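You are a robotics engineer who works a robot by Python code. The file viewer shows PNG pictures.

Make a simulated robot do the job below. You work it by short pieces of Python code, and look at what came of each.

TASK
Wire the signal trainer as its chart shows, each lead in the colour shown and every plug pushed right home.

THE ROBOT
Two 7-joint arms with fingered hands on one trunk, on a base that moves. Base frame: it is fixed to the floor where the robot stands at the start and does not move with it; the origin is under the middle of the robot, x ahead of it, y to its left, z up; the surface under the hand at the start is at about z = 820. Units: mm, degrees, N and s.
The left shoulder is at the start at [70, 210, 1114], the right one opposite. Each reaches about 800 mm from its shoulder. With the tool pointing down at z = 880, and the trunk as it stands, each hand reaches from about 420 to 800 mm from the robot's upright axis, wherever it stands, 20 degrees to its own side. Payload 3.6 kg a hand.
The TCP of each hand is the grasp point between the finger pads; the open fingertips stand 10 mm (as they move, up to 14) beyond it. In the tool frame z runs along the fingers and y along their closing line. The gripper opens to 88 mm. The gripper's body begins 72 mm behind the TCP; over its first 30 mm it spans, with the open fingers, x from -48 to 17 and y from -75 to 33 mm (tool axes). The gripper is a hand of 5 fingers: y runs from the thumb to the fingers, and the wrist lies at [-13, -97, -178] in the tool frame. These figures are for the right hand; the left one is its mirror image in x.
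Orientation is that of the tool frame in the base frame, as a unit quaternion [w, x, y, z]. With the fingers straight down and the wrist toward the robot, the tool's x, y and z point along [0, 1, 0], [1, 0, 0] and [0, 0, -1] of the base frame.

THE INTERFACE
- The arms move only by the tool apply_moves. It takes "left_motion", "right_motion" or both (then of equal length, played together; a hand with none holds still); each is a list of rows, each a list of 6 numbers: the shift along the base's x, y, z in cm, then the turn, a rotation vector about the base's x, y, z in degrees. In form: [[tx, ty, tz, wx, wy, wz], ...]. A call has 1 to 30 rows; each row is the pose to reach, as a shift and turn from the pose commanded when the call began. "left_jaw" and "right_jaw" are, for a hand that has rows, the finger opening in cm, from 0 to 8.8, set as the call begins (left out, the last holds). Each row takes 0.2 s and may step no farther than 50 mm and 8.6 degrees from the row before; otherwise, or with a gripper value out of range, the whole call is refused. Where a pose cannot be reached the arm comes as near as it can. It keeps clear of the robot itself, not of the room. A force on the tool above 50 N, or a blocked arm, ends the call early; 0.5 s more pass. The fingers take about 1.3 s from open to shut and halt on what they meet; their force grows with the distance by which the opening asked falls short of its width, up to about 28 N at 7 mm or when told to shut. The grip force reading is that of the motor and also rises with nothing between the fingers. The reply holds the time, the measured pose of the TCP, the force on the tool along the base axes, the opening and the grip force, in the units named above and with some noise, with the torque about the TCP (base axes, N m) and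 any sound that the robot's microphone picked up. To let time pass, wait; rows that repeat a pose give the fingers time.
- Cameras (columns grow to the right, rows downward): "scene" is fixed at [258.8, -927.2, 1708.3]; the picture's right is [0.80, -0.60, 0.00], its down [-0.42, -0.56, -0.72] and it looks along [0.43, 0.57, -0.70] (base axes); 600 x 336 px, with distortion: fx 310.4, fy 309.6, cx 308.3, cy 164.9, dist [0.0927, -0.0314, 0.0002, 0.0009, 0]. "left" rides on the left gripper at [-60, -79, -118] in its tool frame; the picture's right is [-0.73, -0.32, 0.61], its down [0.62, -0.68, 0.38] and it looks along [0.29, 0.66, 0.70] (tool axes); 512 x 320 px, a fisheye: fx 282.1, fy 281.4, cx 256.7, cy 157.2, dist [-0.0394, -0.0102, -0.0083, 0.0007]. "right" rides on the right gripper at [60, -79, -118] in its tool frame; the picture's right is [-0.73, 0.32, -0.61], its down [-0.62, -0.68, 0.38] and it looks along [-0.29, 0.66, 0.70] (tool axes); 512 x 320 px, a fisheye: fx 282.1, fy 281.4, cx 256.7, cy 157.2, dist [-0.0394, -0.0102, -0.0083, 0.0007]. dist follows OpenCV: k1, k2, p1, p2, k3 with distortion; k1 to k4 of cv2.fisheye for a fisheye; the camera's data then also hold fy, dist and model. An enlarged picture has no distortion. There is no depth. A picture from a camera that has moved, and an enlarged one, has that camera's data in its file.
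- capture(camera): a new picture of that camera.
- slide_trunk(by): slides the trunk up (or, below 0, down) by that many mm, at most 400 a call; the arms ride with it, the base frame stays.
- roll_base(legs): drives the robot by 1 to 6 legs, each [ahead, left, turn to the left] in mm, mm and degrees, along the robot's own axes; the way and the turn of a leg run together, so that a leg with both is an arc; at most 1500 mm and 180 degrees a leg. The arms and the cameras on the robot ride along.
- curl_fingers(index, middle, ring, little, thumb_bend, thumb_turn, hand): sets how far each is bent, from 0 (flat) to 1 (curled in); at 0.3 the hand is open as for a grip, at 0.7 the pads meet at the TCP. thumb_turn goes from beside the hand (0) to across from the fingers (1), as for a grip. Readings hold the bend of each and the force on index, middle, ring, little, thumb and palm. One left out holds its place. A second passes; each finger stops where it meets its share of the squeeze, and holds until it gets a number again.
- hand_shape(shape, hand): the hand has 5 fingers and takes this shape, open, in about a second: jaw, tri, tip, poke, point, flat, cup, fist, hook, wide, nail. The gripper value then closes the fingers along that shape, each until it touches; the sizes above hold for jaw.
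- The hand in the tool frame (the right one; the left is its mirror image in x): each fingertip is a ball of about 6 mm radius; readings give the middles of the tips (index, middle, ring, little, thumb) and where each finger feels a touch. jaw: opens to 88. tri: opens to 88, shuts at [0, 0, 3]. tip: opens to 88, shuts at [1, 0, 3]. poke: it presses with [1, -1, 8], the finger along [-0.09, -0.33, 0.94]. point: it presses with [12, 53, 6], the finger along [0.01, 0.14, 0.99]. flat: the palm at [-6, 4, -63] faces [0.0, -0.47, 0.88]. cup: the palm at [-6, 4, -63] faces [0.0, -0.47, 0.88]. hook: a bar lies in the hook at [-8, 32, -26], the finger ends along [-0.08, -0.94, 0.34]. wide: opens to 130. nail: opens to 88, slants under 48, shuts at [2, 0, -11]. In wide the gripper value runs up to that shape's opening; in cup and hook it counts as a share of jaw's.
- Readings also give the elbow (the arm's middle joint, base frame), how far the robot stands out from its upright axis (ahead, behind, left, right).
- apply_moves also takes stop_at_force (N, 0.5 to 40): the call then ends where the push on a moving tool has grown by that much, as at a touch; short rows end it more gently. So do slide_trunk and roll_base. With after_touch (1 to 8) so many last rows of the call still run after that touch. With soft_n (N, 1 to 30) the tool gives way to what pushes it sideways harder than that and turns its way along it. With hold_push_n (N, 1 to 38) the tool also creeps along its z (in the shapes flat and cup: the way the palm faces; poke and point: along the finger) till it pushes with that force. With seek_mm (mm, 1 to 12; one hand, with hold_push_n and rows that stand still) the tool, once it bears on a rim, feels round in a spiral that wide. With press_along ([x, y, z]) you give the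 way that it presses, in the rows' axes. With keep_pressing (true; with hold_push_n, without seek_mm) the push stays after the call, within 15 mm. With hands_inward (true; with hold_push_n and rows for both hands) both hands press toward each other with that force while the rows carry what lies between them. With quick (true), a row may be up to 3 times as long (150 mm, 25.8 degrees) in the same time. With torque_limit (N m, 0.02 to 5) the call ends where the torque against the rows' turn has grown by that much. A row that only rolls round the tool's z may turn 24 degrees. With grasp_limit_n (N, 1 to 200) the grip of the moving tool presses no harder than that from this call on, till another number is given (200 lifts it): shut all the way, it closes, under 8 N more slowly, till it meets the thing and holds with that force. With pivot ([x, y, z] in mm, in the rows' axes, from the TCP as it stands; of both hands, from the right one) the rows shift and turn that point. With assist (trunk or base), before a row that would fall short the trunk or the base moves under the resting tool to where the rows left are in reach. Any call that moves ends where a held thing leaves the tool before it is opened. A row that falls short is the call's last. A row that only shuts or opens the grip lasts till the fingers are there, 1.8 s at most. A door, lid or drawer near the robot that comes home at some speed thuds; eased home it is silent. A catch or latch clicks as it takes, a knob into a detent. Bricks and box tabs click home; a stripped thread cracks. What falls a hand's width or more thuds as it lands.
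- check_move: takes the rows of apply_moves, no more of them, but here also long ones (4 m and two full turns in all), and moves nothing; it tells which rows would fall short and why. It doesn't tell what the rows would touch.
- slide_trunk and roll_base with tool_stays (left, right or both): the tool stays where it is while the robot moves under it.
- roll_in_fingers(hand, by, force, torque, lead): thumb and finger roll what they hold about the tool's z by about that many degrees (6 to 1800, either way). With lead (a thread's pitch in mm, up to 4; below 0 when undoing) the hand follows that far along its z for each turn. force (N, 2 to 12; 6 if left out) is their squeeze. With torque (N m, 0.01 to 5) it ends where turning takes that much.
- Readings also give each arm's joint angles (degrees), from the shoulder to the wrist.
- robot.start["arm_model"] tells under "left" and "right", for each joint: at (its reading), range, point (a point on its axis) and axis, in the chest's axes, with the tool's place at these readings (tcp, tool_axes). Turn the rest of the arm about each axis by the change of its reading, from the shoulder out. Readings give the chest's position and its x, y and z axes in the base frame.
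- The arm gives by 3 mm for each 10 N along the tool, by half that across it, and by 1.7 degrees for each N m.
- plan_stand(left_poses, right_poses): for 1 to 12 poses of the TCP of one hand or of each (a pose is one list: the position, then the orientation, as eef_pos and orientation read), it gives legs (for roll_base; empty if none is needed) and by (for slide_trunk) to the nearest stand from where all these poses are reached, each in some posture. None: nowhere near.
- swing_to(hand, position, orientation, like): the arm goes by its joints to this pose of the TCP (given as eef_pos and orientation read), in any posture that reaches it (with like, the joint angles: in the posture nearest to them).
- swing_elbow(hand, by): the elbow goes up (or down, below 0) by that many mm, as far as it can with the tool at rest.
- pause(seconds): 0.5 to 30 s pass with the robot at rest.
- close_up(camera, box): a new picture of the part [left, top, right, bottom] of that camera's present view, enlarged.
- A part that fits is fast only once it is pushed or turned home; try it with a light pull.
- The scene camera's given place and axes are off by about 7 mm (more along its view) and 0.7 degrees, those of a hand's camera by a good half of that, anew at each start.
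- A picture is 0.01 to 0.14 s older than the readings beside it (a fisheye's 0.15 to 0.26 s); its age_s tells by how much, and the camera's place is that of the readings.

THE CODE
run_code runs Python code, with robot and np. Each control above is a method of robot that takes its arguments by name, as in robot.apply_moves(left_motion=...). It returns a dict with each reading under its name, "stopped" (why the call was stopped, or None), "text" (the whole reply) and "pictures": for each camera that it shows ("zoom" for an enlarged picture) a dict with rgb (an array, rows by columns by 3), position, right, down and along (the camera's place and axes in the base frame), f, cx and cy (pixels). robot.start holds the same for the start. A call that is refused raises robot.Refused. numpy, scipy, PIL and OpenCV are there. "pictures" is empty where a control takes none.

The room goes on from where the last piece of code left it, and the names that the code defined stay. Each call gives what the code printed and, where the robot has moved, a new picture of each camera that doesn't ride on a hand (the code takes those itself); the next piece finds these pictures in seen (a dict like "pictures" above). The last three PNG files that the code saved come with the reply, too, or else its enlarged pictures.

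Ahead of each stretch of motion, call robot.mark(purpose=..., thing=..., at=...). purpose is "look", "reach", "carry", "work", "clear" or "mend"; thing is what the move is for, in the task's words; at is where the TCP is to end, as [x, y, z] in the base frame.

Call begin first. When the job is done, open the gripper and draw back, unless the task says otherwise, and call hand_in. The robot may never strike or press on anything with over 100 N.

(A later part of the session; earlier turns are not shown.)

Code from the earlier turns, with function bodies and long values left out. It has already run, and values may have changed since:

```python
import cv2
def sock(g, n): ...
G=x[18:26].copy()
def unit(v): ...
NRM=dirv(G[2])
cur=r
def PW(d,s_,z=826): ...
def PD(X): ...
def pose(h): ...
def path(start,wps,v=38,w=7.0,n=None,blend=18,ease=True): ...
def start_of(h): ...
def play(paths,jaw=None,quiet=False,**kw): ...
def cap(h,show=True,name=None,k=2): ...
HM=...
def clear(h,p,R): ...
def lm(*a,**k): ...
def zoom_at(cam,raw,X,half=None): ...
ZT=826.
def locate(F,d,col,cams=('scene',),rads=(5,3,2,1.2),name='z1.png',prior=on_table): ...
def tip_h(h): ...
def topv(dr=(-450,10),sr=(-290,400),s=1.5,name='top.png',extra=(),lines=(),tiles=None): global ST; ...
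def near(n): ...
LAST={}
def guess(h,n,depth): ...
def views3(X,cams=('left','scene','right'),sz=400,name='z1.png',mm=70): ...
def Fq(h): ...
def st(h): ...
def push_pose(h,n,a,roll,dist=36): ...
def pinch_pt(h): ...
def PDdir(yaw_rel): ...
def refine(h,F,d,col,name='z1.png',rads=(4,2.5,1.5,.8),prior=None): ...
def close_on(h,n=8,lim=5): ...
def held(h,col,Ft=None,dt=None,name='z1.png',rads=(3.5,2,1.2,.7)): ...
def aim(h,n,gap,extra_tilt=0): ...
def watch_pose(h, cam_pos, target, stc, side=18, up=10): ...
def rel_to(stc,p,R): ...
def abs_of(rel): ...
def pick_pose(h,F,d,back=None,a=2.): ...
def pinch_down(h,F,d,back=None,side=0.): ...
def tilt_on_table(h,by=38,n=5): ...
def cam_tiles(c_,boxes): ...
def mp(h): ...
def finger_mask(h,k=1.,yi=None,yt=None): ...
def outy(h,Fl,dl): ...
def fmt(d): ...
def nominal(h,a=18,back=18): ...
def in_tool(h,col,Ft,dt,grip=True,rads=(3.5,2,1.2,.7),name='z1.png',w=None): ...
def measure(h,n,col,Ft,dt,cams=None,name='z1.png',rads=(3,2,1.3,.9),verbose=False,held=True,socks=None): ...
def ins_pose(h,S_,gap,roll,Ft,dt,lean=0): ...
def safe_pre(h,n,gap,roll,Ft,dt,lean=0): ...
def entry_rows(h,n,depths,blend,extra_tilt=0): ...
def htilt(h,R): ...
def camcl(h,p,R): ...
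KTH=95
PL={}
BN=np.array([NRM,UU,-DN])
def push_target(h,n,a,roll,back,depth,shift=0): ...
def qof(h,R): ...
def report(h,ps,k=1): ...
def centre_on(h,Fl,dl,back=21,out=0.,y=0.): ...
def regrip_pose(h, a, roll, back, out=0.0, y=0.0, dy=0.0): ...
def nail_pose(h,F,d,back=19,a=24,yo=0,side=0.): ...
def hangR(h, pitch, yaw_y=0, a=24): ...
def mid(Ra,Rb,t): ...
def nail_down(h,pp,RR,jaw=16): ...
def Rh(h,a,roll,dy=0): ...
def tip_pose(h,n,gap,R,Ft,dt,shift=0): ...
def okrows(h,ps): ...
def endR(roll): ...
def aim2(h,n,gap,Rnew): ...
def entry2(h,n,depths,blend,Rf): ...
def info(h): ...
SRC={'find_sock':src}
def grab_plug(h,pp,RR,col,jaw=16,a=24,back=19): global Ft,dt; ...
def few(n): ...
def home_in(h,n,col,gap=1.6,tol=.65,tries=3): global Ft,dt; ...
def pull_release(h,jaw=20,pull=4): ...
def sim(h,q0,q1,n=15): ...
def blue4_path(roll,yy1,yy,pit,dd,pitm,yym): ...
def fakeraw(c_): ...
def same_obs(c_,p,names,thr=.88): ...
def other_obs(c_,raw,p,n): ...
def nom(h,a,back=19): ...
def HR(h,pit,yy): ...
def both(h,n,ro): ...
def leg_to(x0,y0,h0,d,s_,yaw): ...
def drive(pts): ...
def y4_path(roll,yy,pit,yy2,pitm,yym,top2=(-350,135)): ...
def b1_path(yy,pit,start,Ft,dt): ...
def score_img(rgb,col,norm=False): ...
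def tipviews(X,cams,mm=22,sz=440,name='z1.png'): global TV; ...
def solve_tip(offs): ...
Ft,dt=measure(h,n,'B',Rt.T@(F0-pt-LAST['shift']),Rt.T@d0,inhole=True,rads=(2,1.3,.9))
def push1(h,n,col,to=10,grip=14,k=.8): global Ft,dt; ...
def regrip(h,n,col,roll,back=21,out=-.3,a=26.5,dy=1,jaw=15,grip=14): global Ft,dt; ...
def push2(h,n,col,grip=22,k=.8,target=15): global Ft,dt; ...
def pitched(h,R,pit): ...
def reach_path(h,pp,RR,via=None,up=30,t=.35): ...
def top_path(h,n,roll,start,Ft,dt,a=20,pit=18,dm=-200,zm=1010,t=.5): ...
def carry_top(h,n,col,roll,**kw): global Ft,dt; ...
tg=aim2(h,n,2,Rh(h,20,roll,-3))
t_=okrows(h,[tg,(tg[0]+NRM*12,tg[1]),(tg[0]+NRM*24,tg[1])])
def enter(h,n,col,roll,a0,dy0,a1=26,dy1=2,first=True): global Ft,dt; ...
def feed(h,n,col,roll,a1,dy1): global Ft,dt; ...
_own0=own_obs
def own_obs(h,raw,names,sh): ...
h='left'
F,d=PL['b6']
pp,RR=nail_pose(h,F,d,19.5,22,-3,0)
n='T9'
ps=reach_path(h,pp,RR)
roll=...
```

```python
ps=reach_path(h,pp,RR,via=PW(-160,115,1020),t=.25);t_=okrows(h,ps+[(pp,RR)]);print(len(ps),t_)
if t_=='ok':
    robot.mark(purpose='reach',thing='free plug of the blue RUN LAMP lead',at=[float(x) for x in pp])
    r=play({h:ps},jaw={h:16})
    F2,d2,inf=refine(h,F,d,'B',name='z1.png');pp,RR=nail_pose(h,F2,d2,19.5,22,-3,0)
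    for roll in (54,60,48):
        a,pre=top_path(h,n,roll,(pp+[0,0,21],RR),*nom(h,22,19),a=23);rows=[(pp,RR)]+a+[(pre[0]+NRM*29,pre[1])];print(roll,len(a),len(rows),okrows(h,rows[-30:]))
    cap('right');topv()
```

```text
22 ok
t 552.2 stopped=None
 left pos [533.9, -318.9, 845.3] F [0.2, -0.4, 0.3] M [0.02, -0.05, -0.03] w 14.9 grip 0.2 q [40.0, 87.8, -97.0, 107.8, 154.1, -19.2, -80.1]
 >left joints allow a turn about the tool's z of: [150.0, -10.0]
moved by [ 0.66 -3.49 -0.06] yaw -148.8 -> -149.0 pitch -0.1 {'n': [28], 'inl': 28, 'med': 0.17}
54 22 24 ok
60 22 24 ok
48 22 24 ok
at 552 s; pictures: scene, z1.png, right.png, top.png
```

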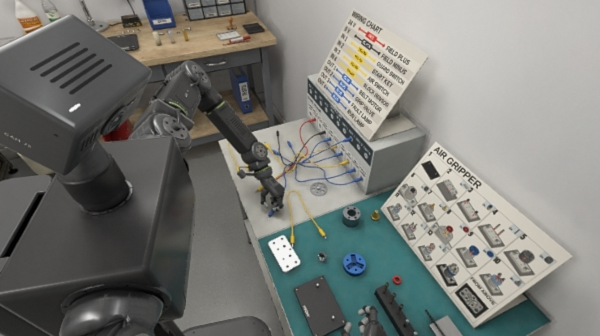

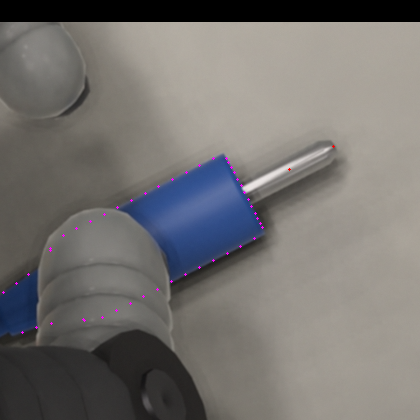

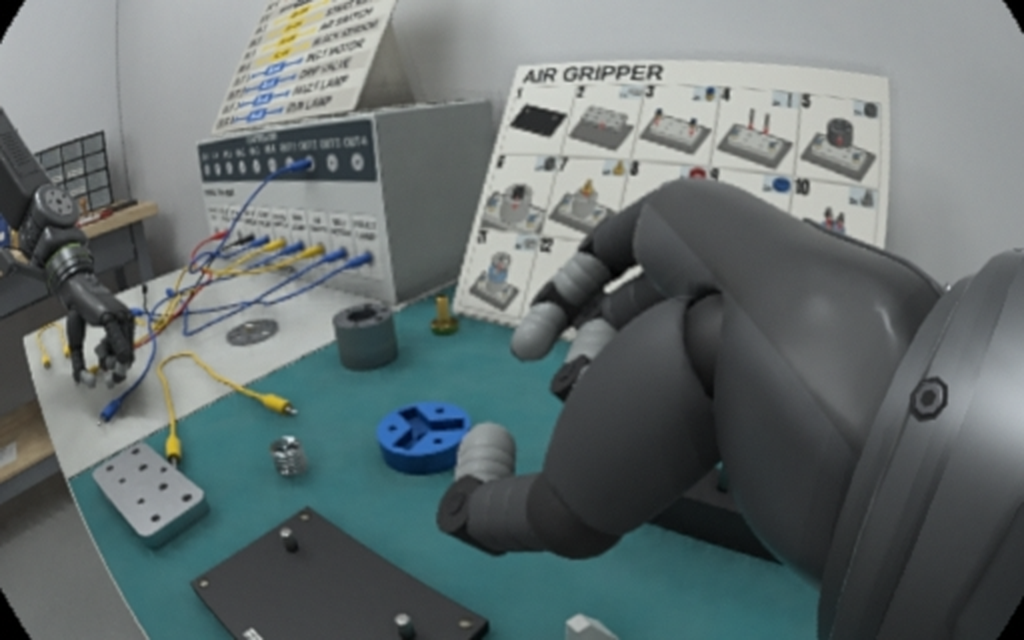

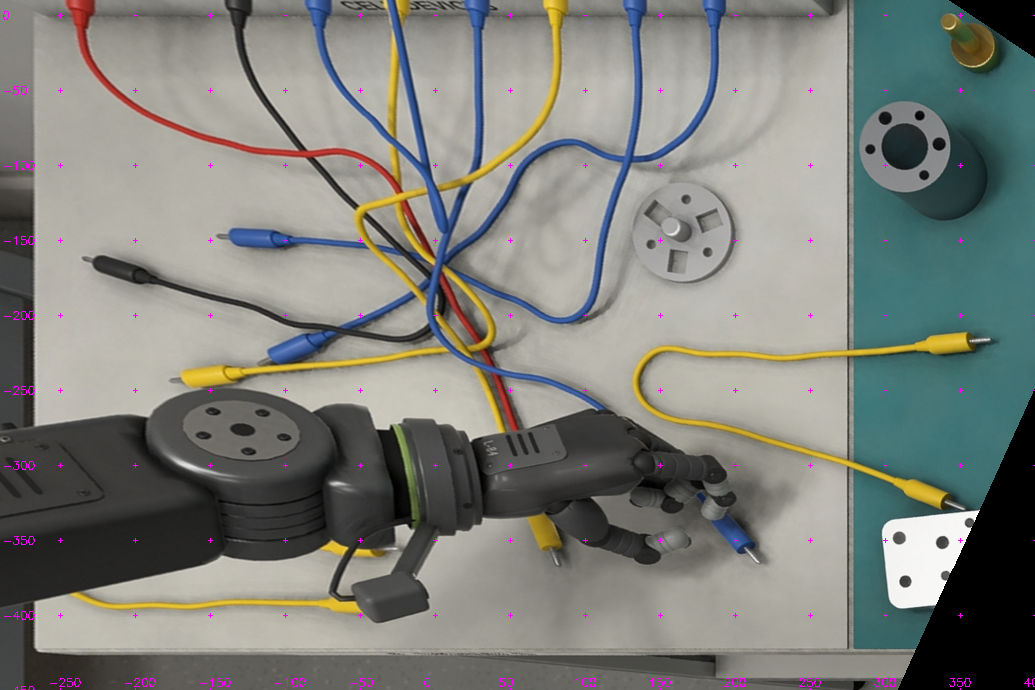

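```python
roll=54
if grab_plug(h,pp,RR,'B',a=22):
    robot.mark(purpose='carry',thing='blue lead from RUN LAMP to OUT 4',at=[float(x) for x in (sock(G,n)-NRM*35)])
    carry_top(h,n,'B',roll,a=23)
```

```text
tips [7.2, 30.7, 33.4, 33.6, 7.5] None True [-0.2, 0.3, 0.2]
t 557.6 F(n,q,y) [-0.1  3.8  0.7] ff [6.2, 4.0] grip 4.7 [[-2.6, 8.3, -11.4], [-2.5, -12.0, -11.7]] [[-0.8, 7.5, -8.7], [-2.0, -6.6, -12.3]] [] 
tips [7.1, 7.4]
t 558.8 F(n,q,y) [ 0.1 -0.9  0. ] ff [3.6, 3.6] grip 5.0 [[-3.3, 9.3, -9.9], [-2.5, -12.0, -11.7]] [[-3.1, 5.1, -10.3], [-1.6, -6.5, -12.1]] [] 
hand cam: tilt 22.8 back 18.1 out -0.2 y 1.9 dy -0.5 {'n': [33], 'inl': 33, 'med': 0.13}
22 ok
t 563.8 stopped=None
 left pos [831.7, -408.9, 983.2] F [-0.4, -0.1, -0.8] M [0.0, 0.04, -0.02] w 6.0 grip 4.9 q [53.3, 64.0, -60.6, 84.4, 78.1, -61.1, 136.9]
 >left_touch: [[-4.0, 4.0, -9.3], -, -, -, [-1.9, -7.8, -11.5]]
 >left joints allow a turn about the tool's z of: [170.0, -50.0]
hand cam: tilt 19.7 back 18.5 out -4.6 y -1.8 dy -2.8 {'n': [25], 'inl': 13, 'med': 1.78}
left T8 0.92(0.0,-0.0) T9 0.92(-0.0,0.0) B9 0.84(0.5,0.0)
scene T8 0.96(-0.0,-0.0) T9 0.95(0.1,0.1)
right T9 0.95(0.7,-0.2) 
T9 tip(n,right,up) [-8.7 -1.5  2.3] sd 0.2 dir -1.6 4.0 | tilt 19.2 back 18.3 out -1.5 y -0.2 dy -2.3 | shift [-2.4  1.3 -1.3] [23, 28, 38] [3, 2, 1] med 0.21
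hand tilt/dy [22.8  0. ] cam 29 q [53.3, 64.0, -60.6, 84.4, 78.1, -61.1, 136.9]
at 564 s; pictures: scene, z1.png
```

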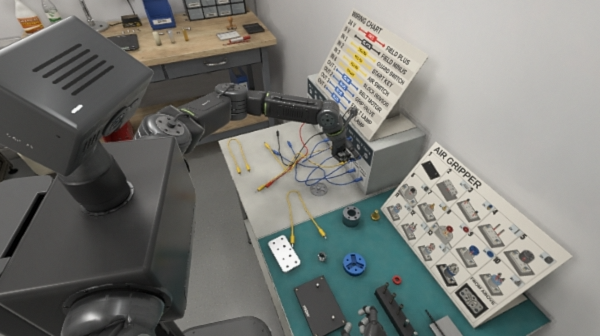

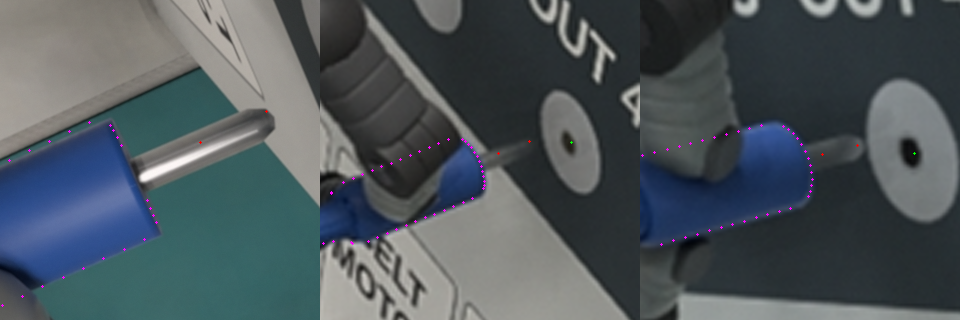

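```python
def score_img(rgb,col,norm=False):
    a=cv2.GaussianBlur(rgb.astype(np.float32),(0,0),.7);R_,G_,B_=a[...,0],a[...,1],a[...,2]
    if col=='K': return -np.clip((R_+G_+B_)/3,45,KTH)*1.5
    s={'B':(B_-G_)*1.4,'Y':(R_+G_)/2-B_,'R':R_-(G_+B_)/2}[col]
    return np.minimum(300*s/(R_+G_+B_+20),62) if norm else s
Ft,dt=measure(h,n,'B',Ft,dt,name='z2.png')
robot.mark(purpose='work',thing='blue lead plug into OUT 4',at=[float(x) for x in (sock(G,n)-NRM*20)])
enter(h,n,'B',roll,22,-1,22,-1)
```

```text
T9 tip(n,right,up) [-8.9 -0.3  1.9] sd 0.3 dir 0.0 4.0 | tilt 20.4 back 17.9 out 0.4 y 1.1 dy -3.2 | shift [-2.5  0.8  0.5] [23, 34, 39] [3, 2, 1] med 0.28
T9 tip(n,right,up) [-1.5  0.3  0.4] sd 0.3 dir 0.0 3.7 | tilt 19.8 back 18.1 out 1.8 y 1.7 dy -3.9 | shift [-2.4 -1.4  3.9] [23, 34, 41] [3, 1, 1] med 0.32
hand tilt/dy [22.  -0.9] cam 19 q [54.4, 61.9, -60.5, 80.9, 79.0, -62.9, 135.1]
t 566.9 F(n,q,y) [-2.5  0.1 -0. ] ff [4.3, 4.0] grip 5.0 [[-3.3, 7.4, -10.4], [-2.9, -12.1, -11.2]] [[-2.9, 5.0, -9.9], [-3.5, -7.4, -11.1]] [] stopped in row 6 (left hand): the force on the tool changed by as much as was asked; the commanded pose now lies on the row's line, as far along as the tool got
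T9 tip(n,right,up) [ 3.5  0.8 -1.5] sd 0.8 dir 2.2 0.2 | tilt 23.7 back 18.3 out 1.6 y 2.1 dy -2.5 | shift [-1.9 -0.9 -0.2] [28, 35, 41] [2, 0, 0] med 0.27
at 567 s; pictures: scene, z2.png, z1.png
```

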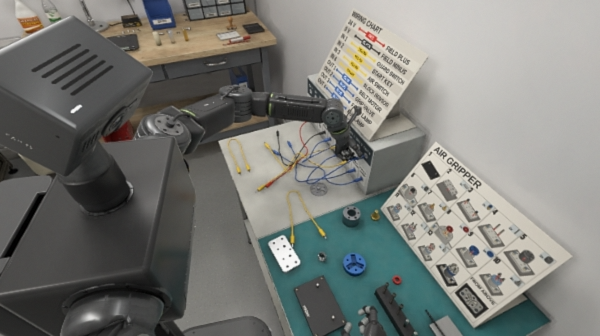

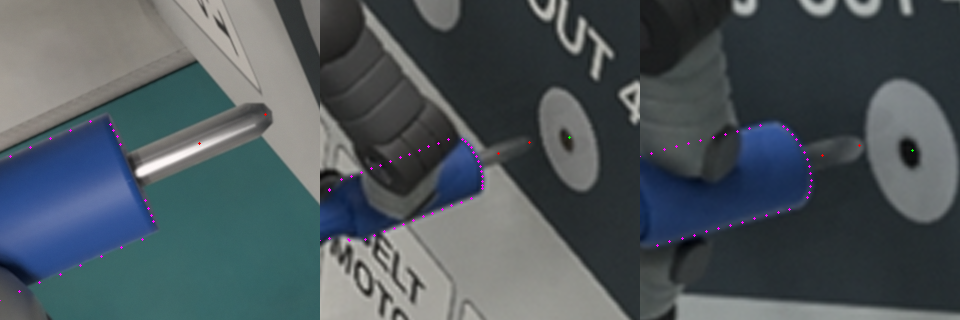

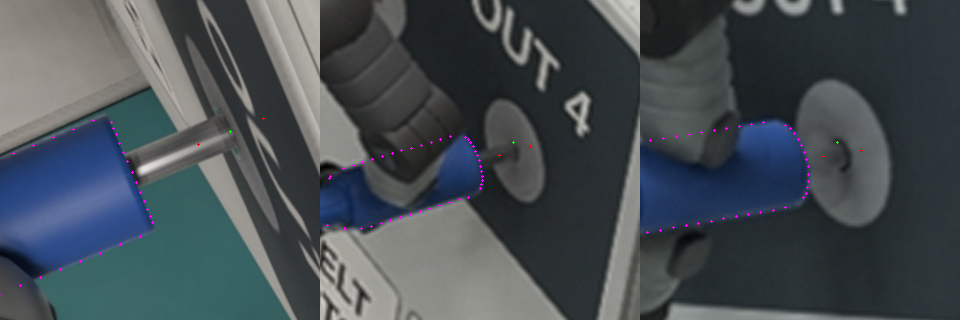

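```python
OBC={}
def other_obs(c_,raw,p,n):
    ob,txt=same_obs(c_,p,near(n))
    if len(ob)<2:
        i=int(n[1])
        for m in ([n[0]+str(i+1)] if i<9 and c_!='scene' else [])+[('T' if n[0]=='B' else 'B')+n[1]]:
            p2=zoom_at(c_,raw,sock(G,m))
            if p2 is not None: o2,t2=same_obs(c_,p2,near(n));ob+=o2;txt+=' '+t2
            if len(ob)>=2: break
    if ob: OBC[c_]=(n,ob)
    elif c_ in OBC and OBC[c_][0]==n: ob=OBC[c_][1];txt='cached'
    return ob,txt
Ft,dt=guess(h,n,3.2);Ft,dt=measure(h,n,'B',Ft,dt,inhole=True,name='z2.png')
def finish(h,n,col):
    o=LAST['o']
    if not(-2.2<o['out']<1.6 and o['back']>15): print('check grip');return False
    push1(h,n,col,10.5,14,.9);o=LAST['o']
    if -2.2<o['out']<1.6 and o['back']>14.5 and LAST['err'][0]>5: push2(h,n,col);return True
    print('check grip');return False
finish(h,n,'B')
```

```text
T9 tip(n,right,up) [ 3.5  0.1 -0. ] sd 0.2 dir 2.1 0.3 | tilt 23.6 back 18.3 out 1.6 y 2.1 dy -2.5 | shift [-1.8 -1.5  1.3] [28, 35, 41] [2, 0, 0] med 0.22
check grip
at 567 s; pictures: z2.png
```

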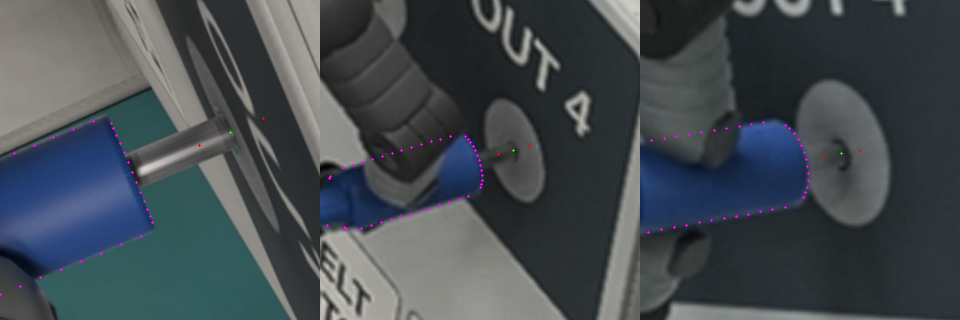

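```python
def tout(h):
    t=cur.get(h+'_touch') or [None]*5
    if not(t[0] and t[4]): return LAST['o']['out']
    sg=1 if h=='right' else -1;c=(np.array(t[0])+np.array(t[4]))/2;a=np.radians(LAST['o']['tilt'])
    return (c-np.array([2.5*sg,0,-10.6]))@np.array([-np.sin(a)*sg,0,np.cos(a)])
def gripok(h,lo=-2.2,hi=1.8,bk=14.5):
    o=(2*tout(h)+LAST['o']['out'])/3;ok=lo<o<hi and LAST['o']['back']>bk
    print('out by touch %.1f, blended %.1f'%(tout(h),o),'' if ok else 'CHECK GRIP');return ok
def finish(h,n,col):
    if not gripok(h): return False
    push1(h,n,col,10.5,14,.9)
    if gripok(h) and LAST['err'][0]>5: push2(h,n,col);return True
    return False
finish(h,n,'B')
```

```text
out by touch -0.2, blended 0.4 
t 568.5 F(n,q,y) [-4.7 -0.5 -0.6] ff [13.8, 13.2] grip 14.3 [[-3.3, 7.4, -10.4], [-1.6, -9.4, -12.7]] [[-3.4, 5.3, -9.6], [-2.1, -5.6, -11.9]] [] 
T9 tip(n,right,up) [ 7.4  0.2 -0.1] sd 0.3 dir 1.0 -1.0 | tilt 23.7 back 16.2 out 0.4 y 2.7 dy -0.8 | shift [-0.9 -0.8  1.3] [28, 33, 40] [1, 0, 0] med 0.25
out by touch -0.2, blended -0.0 
t 570.3 F(n,q,y) [-15.2   0.3  -0.4] ff [20.1, 20.4] grip 22.1 [[-3.1, 7.8, -11.3], [-1.2, -9.8, -13.6]] [[-2.9, 4.7, -11.6], [-0.9, -5.6, -11.5]] ['heard: snap'] 
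T9 tip(n,right,up) [13.8 -0.  -0. ] sd 0.7 dir -0.0 -0.0 | tilt 22.3 back 12.7 out 0.3 y 2.7 dy -1.1 | shift [-0.2  0.5  1.5] [22, 30, 38] [0, 0, 0] med 0.23
hand tilt/dy [22.3 -1.1] cam -2 q [56.5, 57.8, -60.1, 73.9, 78.9, -64.5, 131.8]
at 570 s; pictures: scene, z1.png
```

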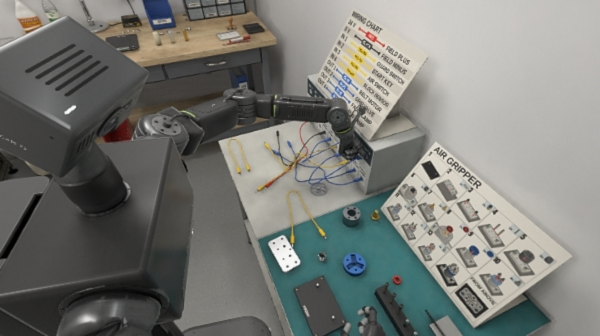

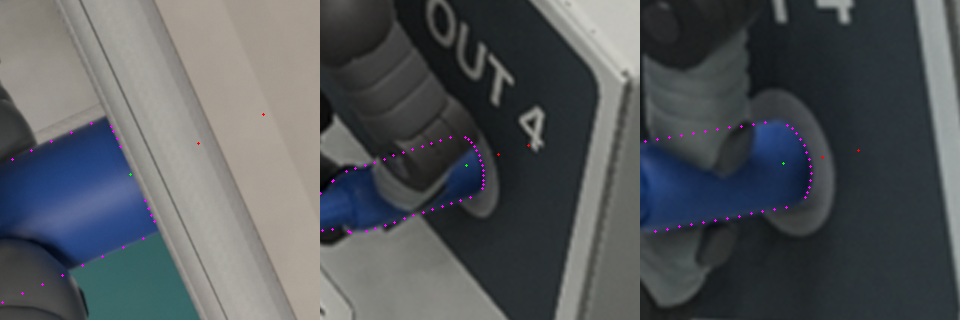

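```python
h='left';pull_release(h,18,4);topv()
topv((-400,-230),(-20,150),5,'z2.png')
```

```text
pull 4.1 N [19.7, 20.7]
at 573 s; pictures: scene, top.png, z2.png
```

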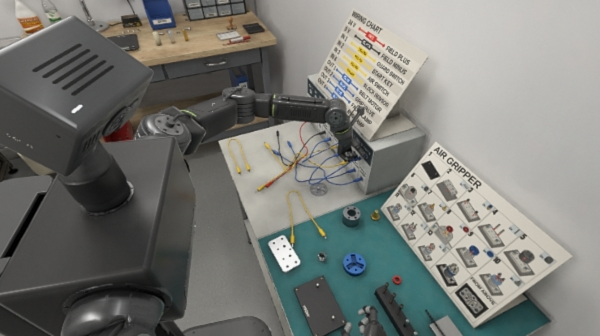

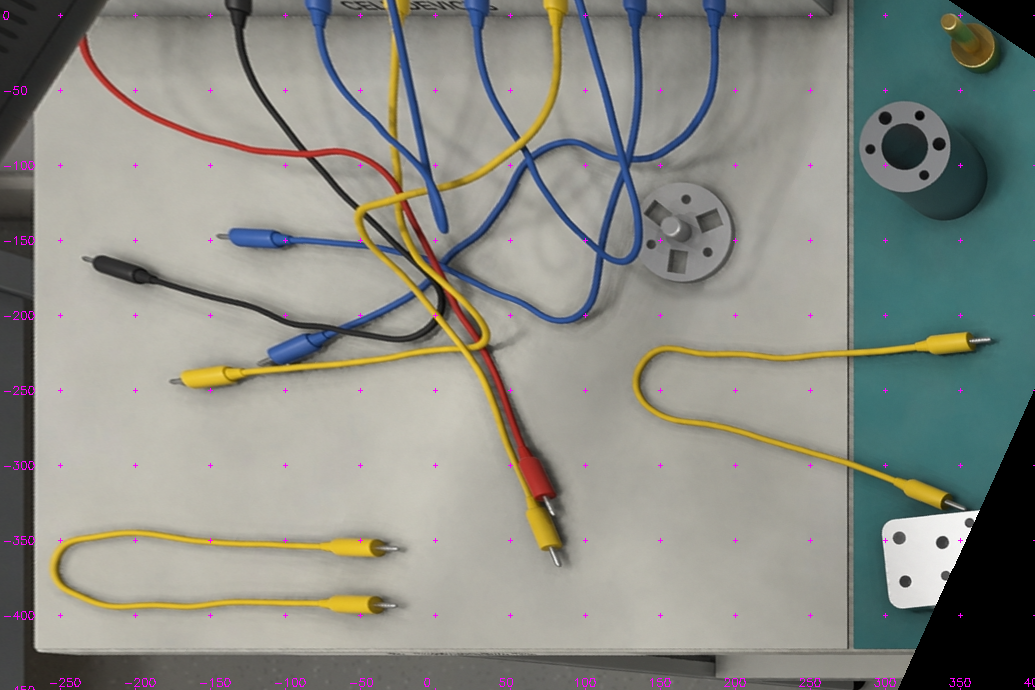

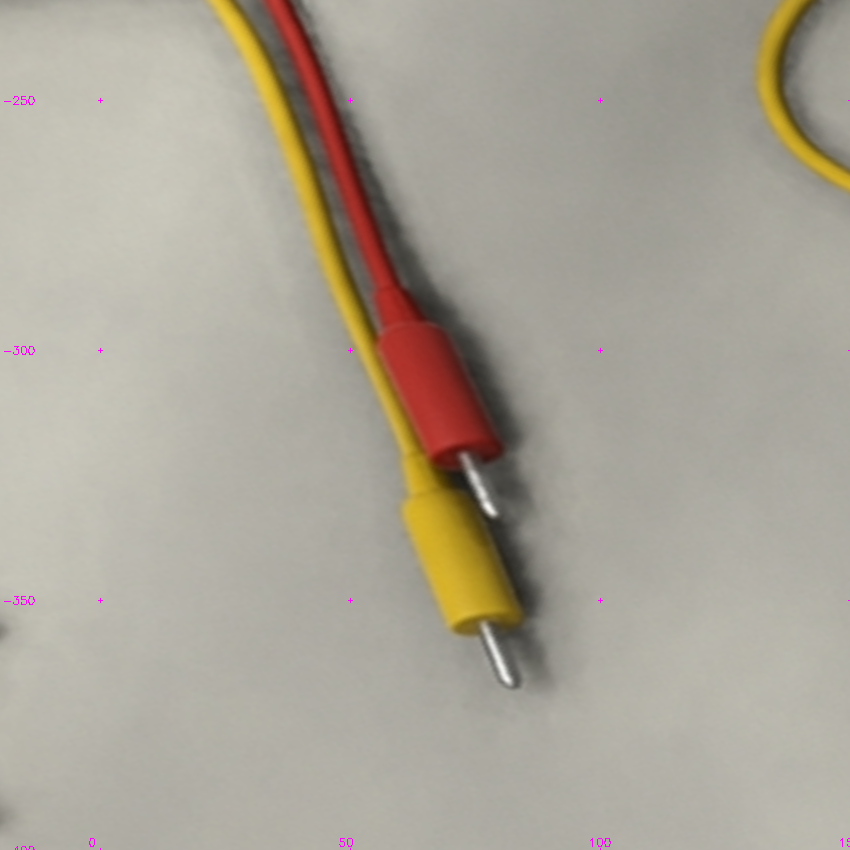

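```python
h='left';n='T4';PL['y7']=locate(PW(-355,77,ZT),PDdir(-157),'Y',name='z1.png');F,d=PL['y7'];pp,RR=nail_pose(h,F,d,6,22,0,0);pq,_=nail_pose(h,F,d,19,22,0,0)
ps=reach_path(h,pp,RR,via=PW(-170,200,1020),t=.25);print(len(ps),okrows(h,ps+[(pp,RR),(pq,RR)]))
for roll in (55,45,35,25):
    a,pre=top_path(h,n,roll,(pq+[0,0,21],RR),*nom(h,22,19),a=22,dm=-220);rows=ps[1::3]+[(pp,RR)]+a[1::2]+[pre,(pre[0]+NRM*29,pre[1])];print(roll,len(a),len(rows),okrows(h,rows[-30:]),[lm(h,*p) for p in a[::4]],lm(h,pre[0]+NRM*29,pre[1]))
```

```text
F [ 547.56 -198.97  826.09] panel [-354.6    78.67  826.09] yaw -166.6 pitch 0.2 {'n': [42], 'inl': 38, 'med': 1.01}
24 ok
55 23 22 row 22 (row 22: the arm is stretched; short by 15.0 mm and 0.0 degrees; the last pose is in reach with the tru [9, -1, 0, 11, 10, 4] -1
45 23 22 ok [10, -1, 11, 19, 16, 7] 16
35 23 22 ok [10, 2, 12, 20, 21, 8] 20
25 23 22 ok [10, 10, 15, 20, 25, 9] 22
at 573 s; pictures: scene, z1.png
```

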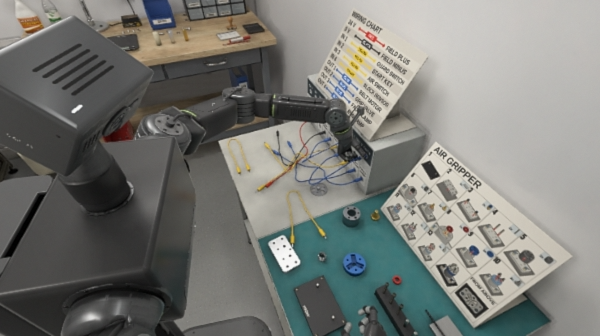

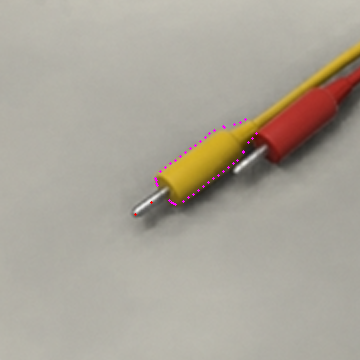

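```python
pp,RR=nail_pose(h,F,d,6,19,0,0);ps=reach_path(h,pp,RR,via=PW(-170,200,1020),t=.25);t_=okrows(h,ps+[(pp,RR)]);print(t_)
if t_=='ok':
    robot.mark(purpose='reach',thing='free plug of the yellow AIR SWITCH lead',at=[float(x) for x in pq])
    r=play({h:ps},jaw={h:14})
    F2,d2,inf=refine(h,F,d,'Y',name='z1.png');pp,RR=nail_pose(h,F2,d2,6,19,0,-1);pq,_=nail_pose(h,F2,d2,19.5,19,0,-1)
    for roll in (35,25,45):
        a,pre=top_path(h,n,roll,(pq+[0,0,21],RR),*nom(h,19,19),a=20,dm=-220);rows=[(pp,RR),(pq,RR)]+a+[(pre[0]+NRM*29,pre[1])];print(roll,len(a),len(rows),okrows(h,rows[-30:]))
    views3(F2-d2*20,cams=('left','scene'),sz=500,mm=100,name='z2.png');print(cur['left_fingertips'])
```

```text
ok
t 578.2 stopped=None
 left pos [552.0, -197.6, 843.7] F [-0.2, -0.3, -0.4] M [0.01, 0.01, 0.0] w 14.0 grip 0.1 q [43.4, 90.3, -101.2, 87.7, 158.9, -45.9, -102.8]
 >left joints allow a turn about the tool's z of: [80.0, -40.0]
moved by [ 1.23 -0.48 -0.27] yaw -166.6 -> -169.2 pitch -0.1 {'n': [13], 'inl': 5, 'med': 8.88}
35 24 27 ok
25 24 27 ok
45 24 27 ok
[[-1.6, 12.6, -10.6], [6.6, -2.7, -39.5], [20.8, -6.5, -45.9], [30.6, -6.2, -50.8], [-2.3, -13.9, -11.8]]
at 578 s; pictures: scene, z1.png, z2.png
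```

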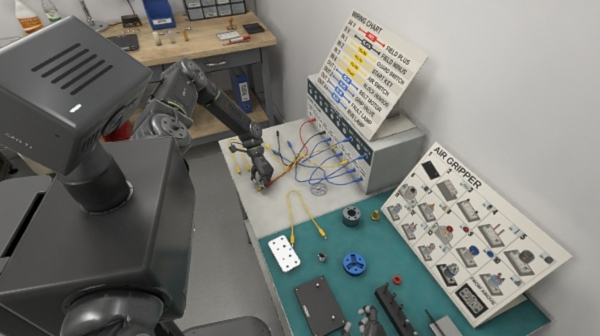

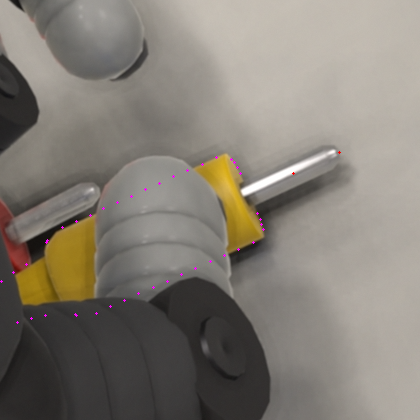

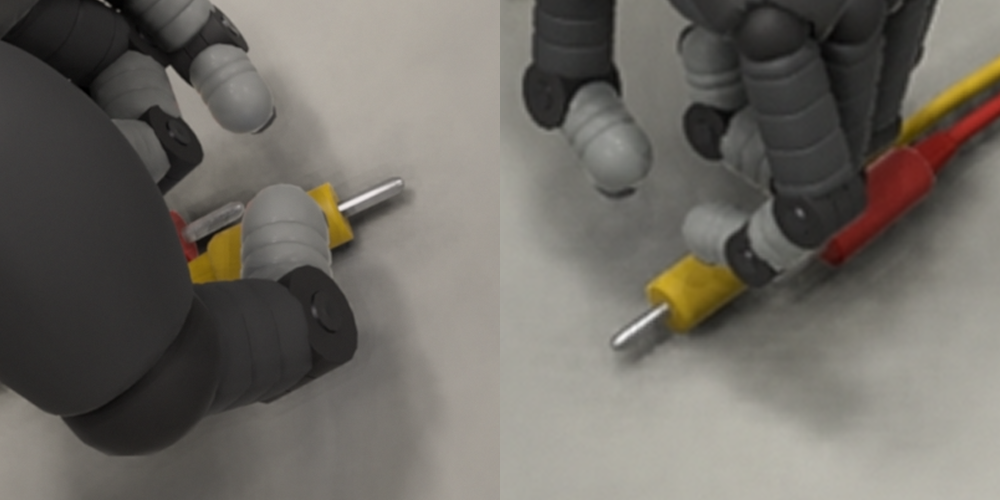

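```python
pp,RR=nail_pose(h,F2,d2,5.5,19,0,-1.3);pt,Rt=pose(h);pc,Rc_=start_of(h);off=pc-pt;off[2]=0;Rn=RR@Rt.T@Rc_;dd=unit([d2[0],d2[1],0])
rows=[(pp+off+[0,0,z]-dd*b,Rn) for z,b in ((18,0),(11,0),(5,0),(1.5,0),(.5,2),(.5,6),(.5,10),(.5,13.5),(.5,14.5))]
r=play({h:rows},stop_at_force=3,quiet=True);print(tip_h(h),cur.get('left_touch'),r['stopped'],cur['left_contact_force'])
pt,Rt=pose(h);Ft,dt=in_tool(h,'Y',Rt.T@(F2-pt),Rt.T@d2,grip=False)
views3(F2-d2*20,cams=('left','scene'),sz=500,mm=80,name='z2.png')
```

```text
[8.5, 33.3, 34.8, 36.3, 10.0] None None [0.2, -0.4, 0.5]
hand cam: tilt 18.7 back 19.0 out 1.5 y 0.3 dy -0.1 {'n': [34], 'inl': 34, 'med': 0.6}
at 581 s; pictures: scene, z1.png, z2.png
```

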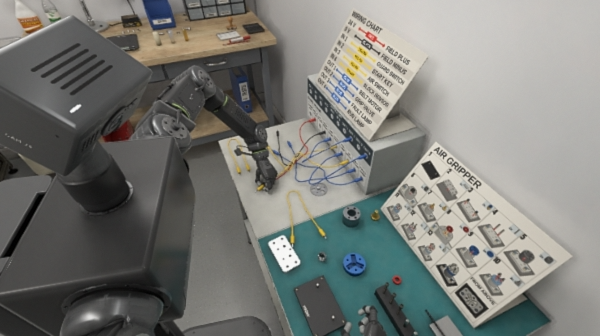

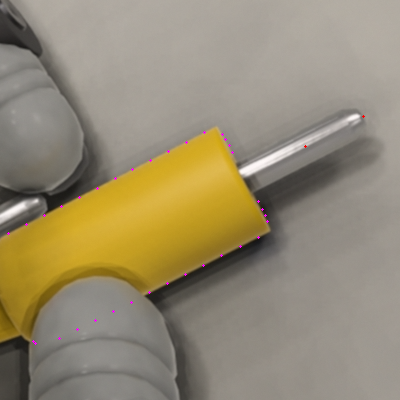

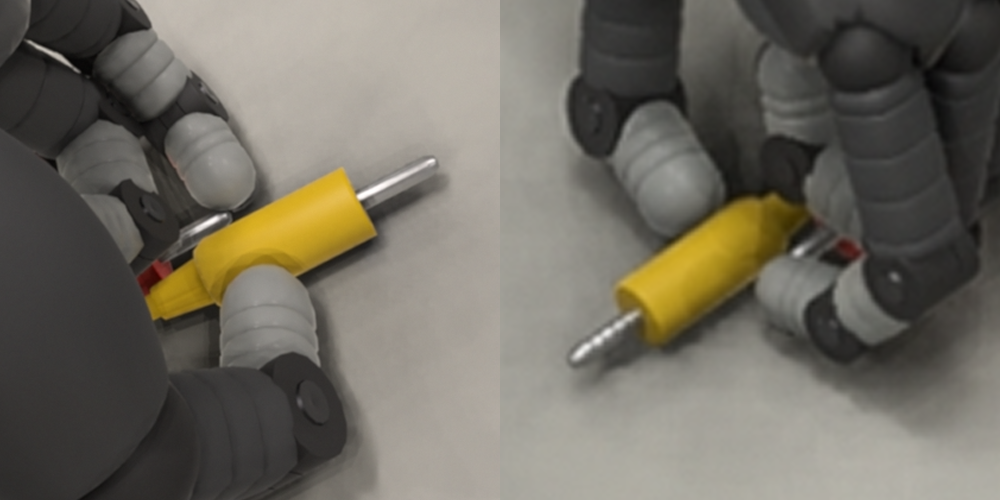

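```python
p0,R0=start_of(h);yv=R0[:,1].copy();yv[2]=0;yv=unit(yv)
rows=[(p0+dd*b-yv*y+[0,0,-1],R0) for b,y in ((4,0),(8.5,1),(9,4.2),(6,4.4),(2,4.4),(-1.5,4.4))]
r=play({h:rows},stop_at_force=3,quiet=True);print(tip_h(h),cur.get('left_touch'),r['stopped'],cur['left_contact_force'])
pt,Rt=pose(h);Ft,dt=in_tool(h,'Y',Rt.T@(F2-pt),Rt.T@d2,grip=False)
views3(F2-d2*20,cams=('left','scene'),sz=500,mm=80,name='z2.png')
```

```text
[6.8, 31.6, 34.0, 34.7, 8.3] [None, [12.8, 10.6, -21.1], [25.5, 8.9, -26.3], None, None] None [-0.7, -0.5, 1.5]
hand cam: tilt 17.6 back 20.2 out -0.4 y 2.4 dy -2.3 {'n': [38], 'inl': 30, 'med': 1.25}
at 583 s; pictures: scene, z1.png, z2.png
```

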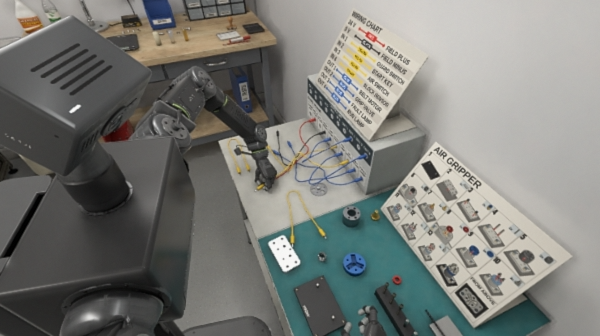

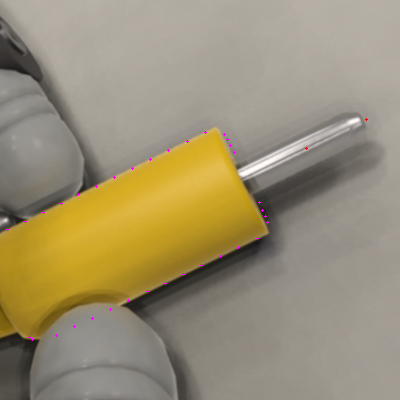

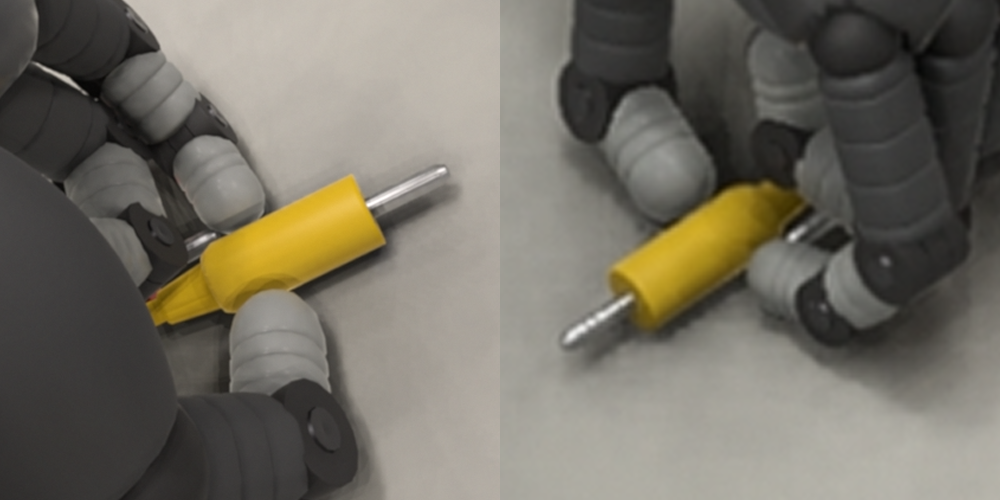

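```python
close_on(h,6,5)
p0,R0=start_of(h);r=play({h:[(p0+[0,0,z],R0) for z in (5,13,21)]},quiet=True);st(h)
Ft,dt=in_tool(h,'Y',*nominal(h,19,19))
views3(pose(h)[0]+pose(h)[1]@mp(h),cams=('left','scene'),sz=500,mm=110,name='z2.png')
```

```text
t 586.3 F(n,q,y) [ 0.   2.9 -0.1] ff [6.8, 4.6] grip 5.1 [[-3.3, 7.9, -10.7], [-1.7, -11.0, -12.0]] [[-2.2, 7.3, -8.7], [-2.1, -7.1, -12.8]] [] 
tips [6.7, 7.6]
t 587.4 F(n,q,y) [-0.5 -0.  -0.5] ff [2.8, 2.7] grip 2.5 [[-2.9, 9.0, -9.5], [-1.7, -11.0, -12.0]] [[-1.7, 4.7, -9.2], [-2.8, -6.8, -10.8]] [] 
hand cam: tilt 16.7 back 20.1 out 0.9 y 2.1 dy -3.1 {'n': [31], 'inl': 21, 'med': 1.05}
at 587 s; pictures: scene, z1.png, z2.png
```

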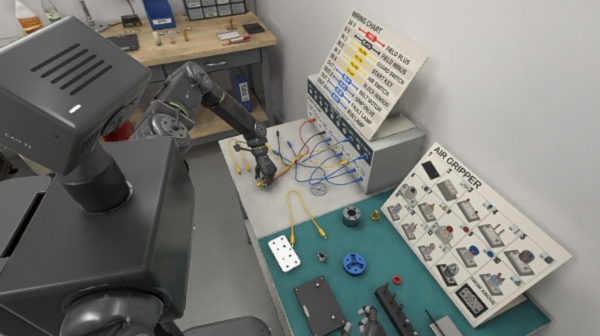

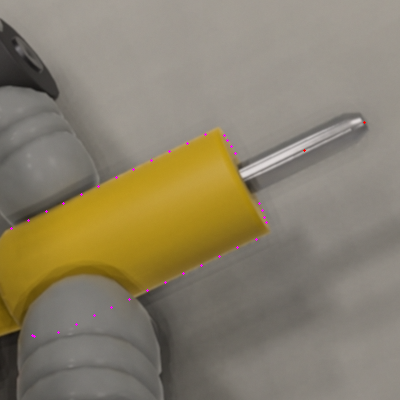

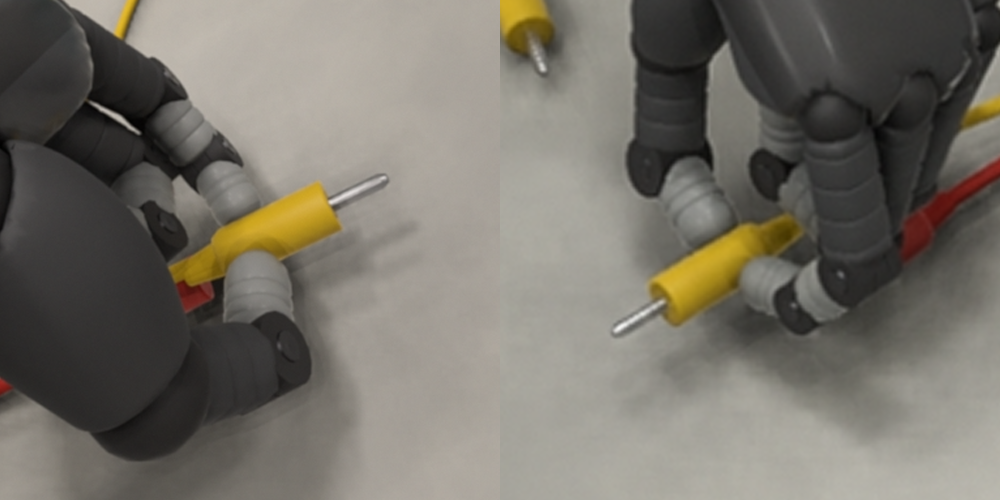

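```python
roll=38;n='T4'
robot.mark(purpose='carry',thing='yellow lead from AIR SWITCH to IN 3',at=[float(x) for x in (sock(G,n)-NRM*35)])
carry_top(h,n,'Y',roll,a=20,dm=-220)
```

```text
24 ok
t 592.7 stopped=None
 left pos [874.8, -163.6, 977.9] F [0.4, -0.5, -1.3] M [0.01, 0.0, -0.03] w 6.6 grip 2.7 q [64.2, 71.8, -74.7, 53.8, 89.9, -61.9, 97.1]
 >left_touch: [[-2.6, 4.9, -8.9], -, -, -, [-2.9, -6.1, -9.9]]
 >left joints allow a turn about the tool's z of: [50.0, -20.0]
hand cam: tilt -12.2 back 15.9 out 4.4 y 3.5 dy -7.9 {'n': [27], 'inl': 17, 'med': 1.17}
left T3 0.90(0.0,-0.0) T4 0.90(-0.0,-0.1) T5 0.91(-0.1,-0.0) B4 0.83(0.1,0.2)
scene T2 0.95(0.1,-0.1) T3 0.95(0.1,-0.2) T4 0.93(0.2,-0.2) T5 0.94(0.2,-0.1) T6 0.93(0.2,-0.2)
right T4 0.96(0.6,0.2) T5 0.96(0.7,0.2)
T4 tip(n,right,up) [-11.6  -5.1   7.3] sd 0.3 dir -12.2 20.4 | tilt -4.3 back 20.4 out 1.7 y 1.8 dy -2.8 | shift [-1.8  1.1  0.6] [30, 29, 38] [4, 5, 2] med 0.31
hand tilt/dy [20.   0.1] cam 26 q [64.2, 71.8, -74.7, 53.8, 89.9, -61.9, 97.1]
at 593 s; pictures: scene, z1.png
```

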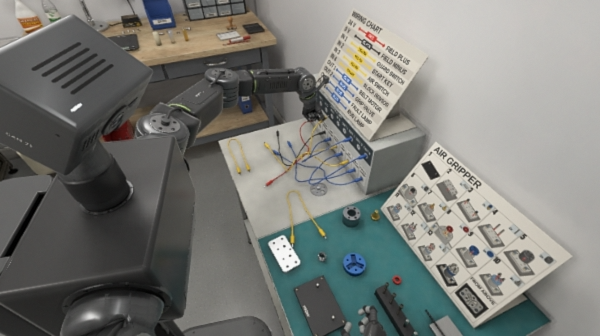

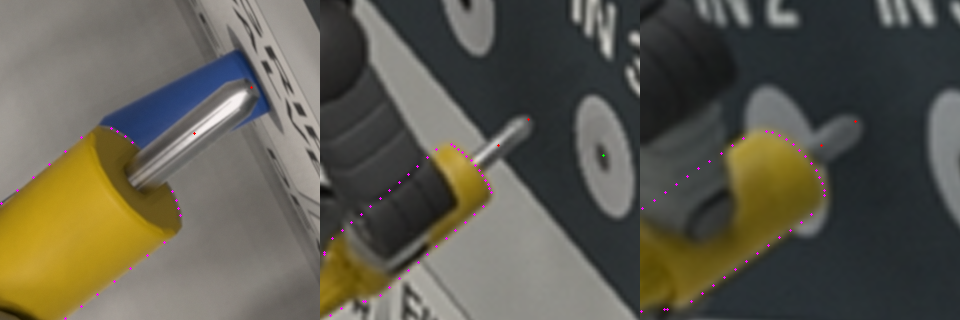

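```python
for a0,ro in ((4,38),(7,38),(7,30),(4,28),(10,38)):
    tg=aim2(h,n,2.3,Rh(h,a0,ro,-1));ps=path(start_of(h),[tg],v=8,w=5);print(a0,ro,okrows(h,ps+[(tg[0]+NRM*5,tg[1])]),clear(h,tg[0]+NRM*5+LAST['shift'],tg[1]),camcl(h,tg[0]+NRM*5,tg[1]))
print(HM)
```

```text
4 38 row 6 (row 6: the arm is stretched; short by 6.0 mm and 2.0 degrees; no clear posture reaches the last pose fr (148, 15) -24
7 38 row 6 (row 6: the arm is stretched; short by 4.0 mm and 0.0 degrees; the last pose is in reach with the trunk  (146, 19) -18
7 30 ok (149, 19) -18
4 28 ok (152, 14) -24
10 38 ok (145, 20) -12
[[   0.   18.    4.    6.]
 [   0.  -18.    3.    7.]
 [   4.   27.  -12.    7.]
 [   8.   30.  -35.    8.]
 [  10.   25.  -62.   10.]
 [   0.  -25.  -20.    8.]
 [   3.  -32.  -60.   14.]
 [  -8.   10.  -20.    7.]
 [  -9.   29.  -22.    7.]
 [ -22.    6.  -27.    7.]
 [ -23.   24.  -27.    7.]
 [ -32.    4.  -34.    7.]
 [ -34.   20.  -35.    7.]
 [ -38.   20.  -62.   10.]
 [ -34.  -10.  -80.   14.]
 [ -13.  -45. -108.   38.]
 [  58.  -86. -126.   11.]
 [  52.  -81. -134.   10.]
 [  60.  -80. -120.    7.]
 [ -13.  -97. -178.   68.]]
at 593 s; pictures: scene
```

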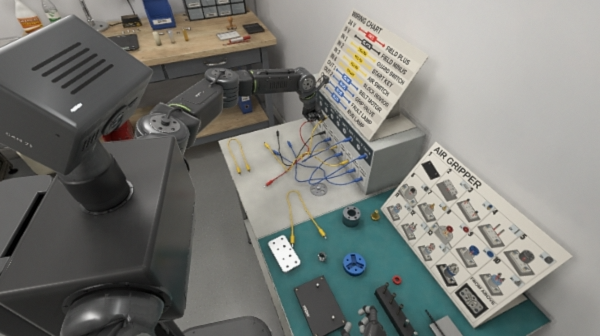

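```python
roll=28;robot.mark(purpose='work',thing='yellow lead plug into IN 3',at=[float(x) for x in (sock(G,n)-NRM*20)])
tg=aim2(h,n,3.0,Rh(h,6,roll,-1));r=play({h:path(start_of(h),[tg],v=8,w=5)},quiet=True);st(h)
Ft,dt=measure(h,n,'Y',Ft,dt,verbose=True,name='z2.png');tipviews(sock(G,n)-NRM*3,('scene','right'),mm=26)
```

```text
t 595.6 F(n,q,y) [0.  0.7 0.4] ff [2.7, 2.8] grip 3.1 [[-2.9, 9.0, -9.5], [-2.6, -10.8, -11.0]] [[-3.0, 4.5, -8.4], [-3.4, -5.1, -10.3]] [] 
left too flat
scene T4 0.92(0.2,-0.1) T5 0.94(0.2,-0.2) T6 0.94(0.2,-0.2)
right T4 0.93(1.2,0.5) T5 0.95(1.1,0.3)
T4 tip(n,right,up) [-3.7 -2.7  2.6] sd 0.8 dir -6.0 14.7 | tilt -10.3 back 28.1 out -9.5 y -8.3 dy -2.5 | shift [ -5.3  -2.1 -16.1] [22, 20, 26] [0, 3, 2] med 0.27
at 596 s; pictures: scene, z2.png, z1.png
```

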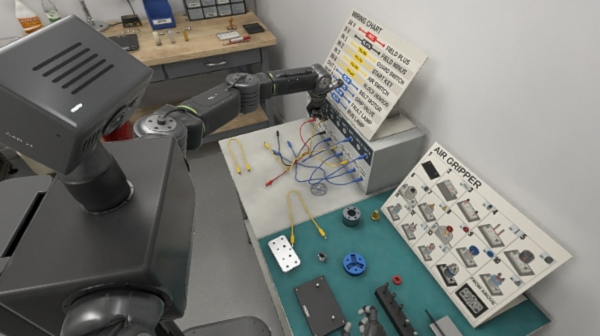

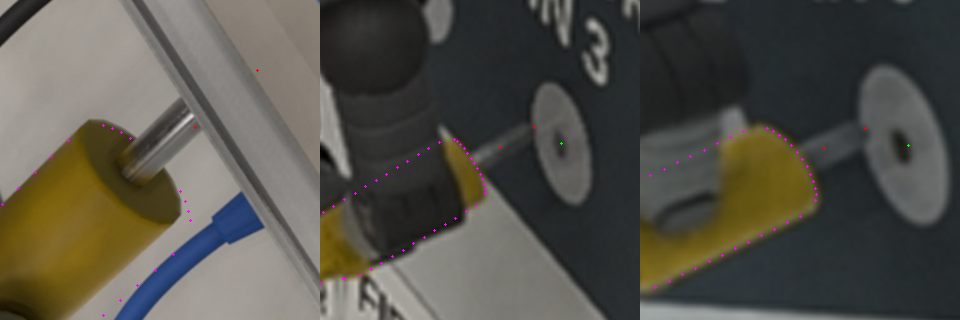

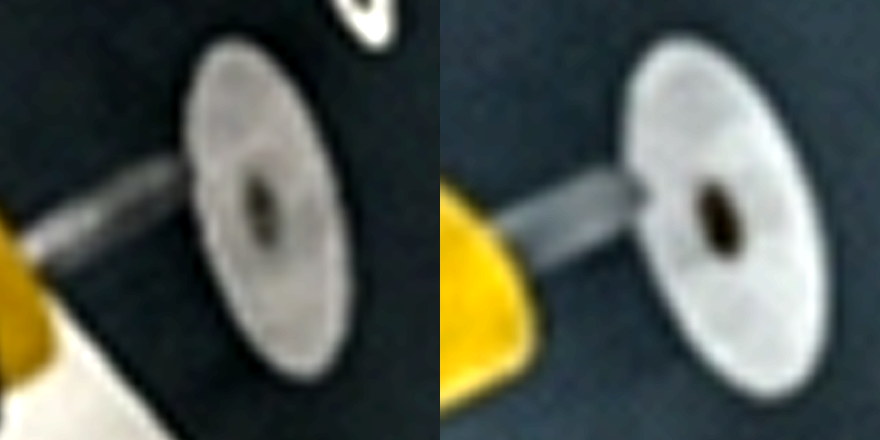

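```python
src=SRC['measure']
src=src.replace("    def shift(e):","    e0=np.zeros((K,6))\n    if ih is not None and not OB[ih]: e0[ih]=e[ih];SG[ih]=np.array([.9]*3+[.1]*3)\n    def shift(e):").replace("(e/np.array(SG)).ravel()","((e-e0)/np.array(SG)).ravel()")
src=src.replace("r+=[np.sign(t)*np.sqrt(2*(np.sqrt(1+t*t)-1)),x[:5]/10]","r+=[t[:6*K],np.sign(t[6*K:])*np.sqrt(2*(np.sqrt(1+t[6*K:]**2)-1)),x[:5]/10]")
SRC['measure']=src;exec(src)
LAST['shift']=BN.T@[-1.8,1.1,.6]
Ft,dt=nominal(h,-9,20);Ft=Ft+[0,2,1.5]
Ft,dt=measure(h,n,'Y',Ft,dt,verbose=True,name='z2.png',rads=(4,3,2,1.3,.9));tipviews(sock(G,n)-NRM*3,('scene','right'),mm=26);print([J.round(1) for J in TV])
```

```text
left too flat
scene T4 0.92(0.3,-0.1) T5 0.93(0.2,-0.1) T6 0.93(0.2,-0.2)
right T4 0.92(0.9,0.3) T5 0.95(0.9,0.1)
T4 tip(n,right,up) [-3.7 -3.   3.2] sd 0.6 dir -5.6 16.8 | tilt -12.2 back 19.6 out 3.6 y 2.8 dy -3.9 | shift [-0.8  0.7  1.6] [32, 22, 34] [0, 3, 2] med 0.29
[array([[ 15. ,   7.8,   1. ],
       [ -4.1,   9.2, -13.9]]), array([[ 16.3,   8.8,  -4.4],
       [ -2.2,   0.3, -17.5]])]
at 596 s; pictures: z2.png, z1.png
```

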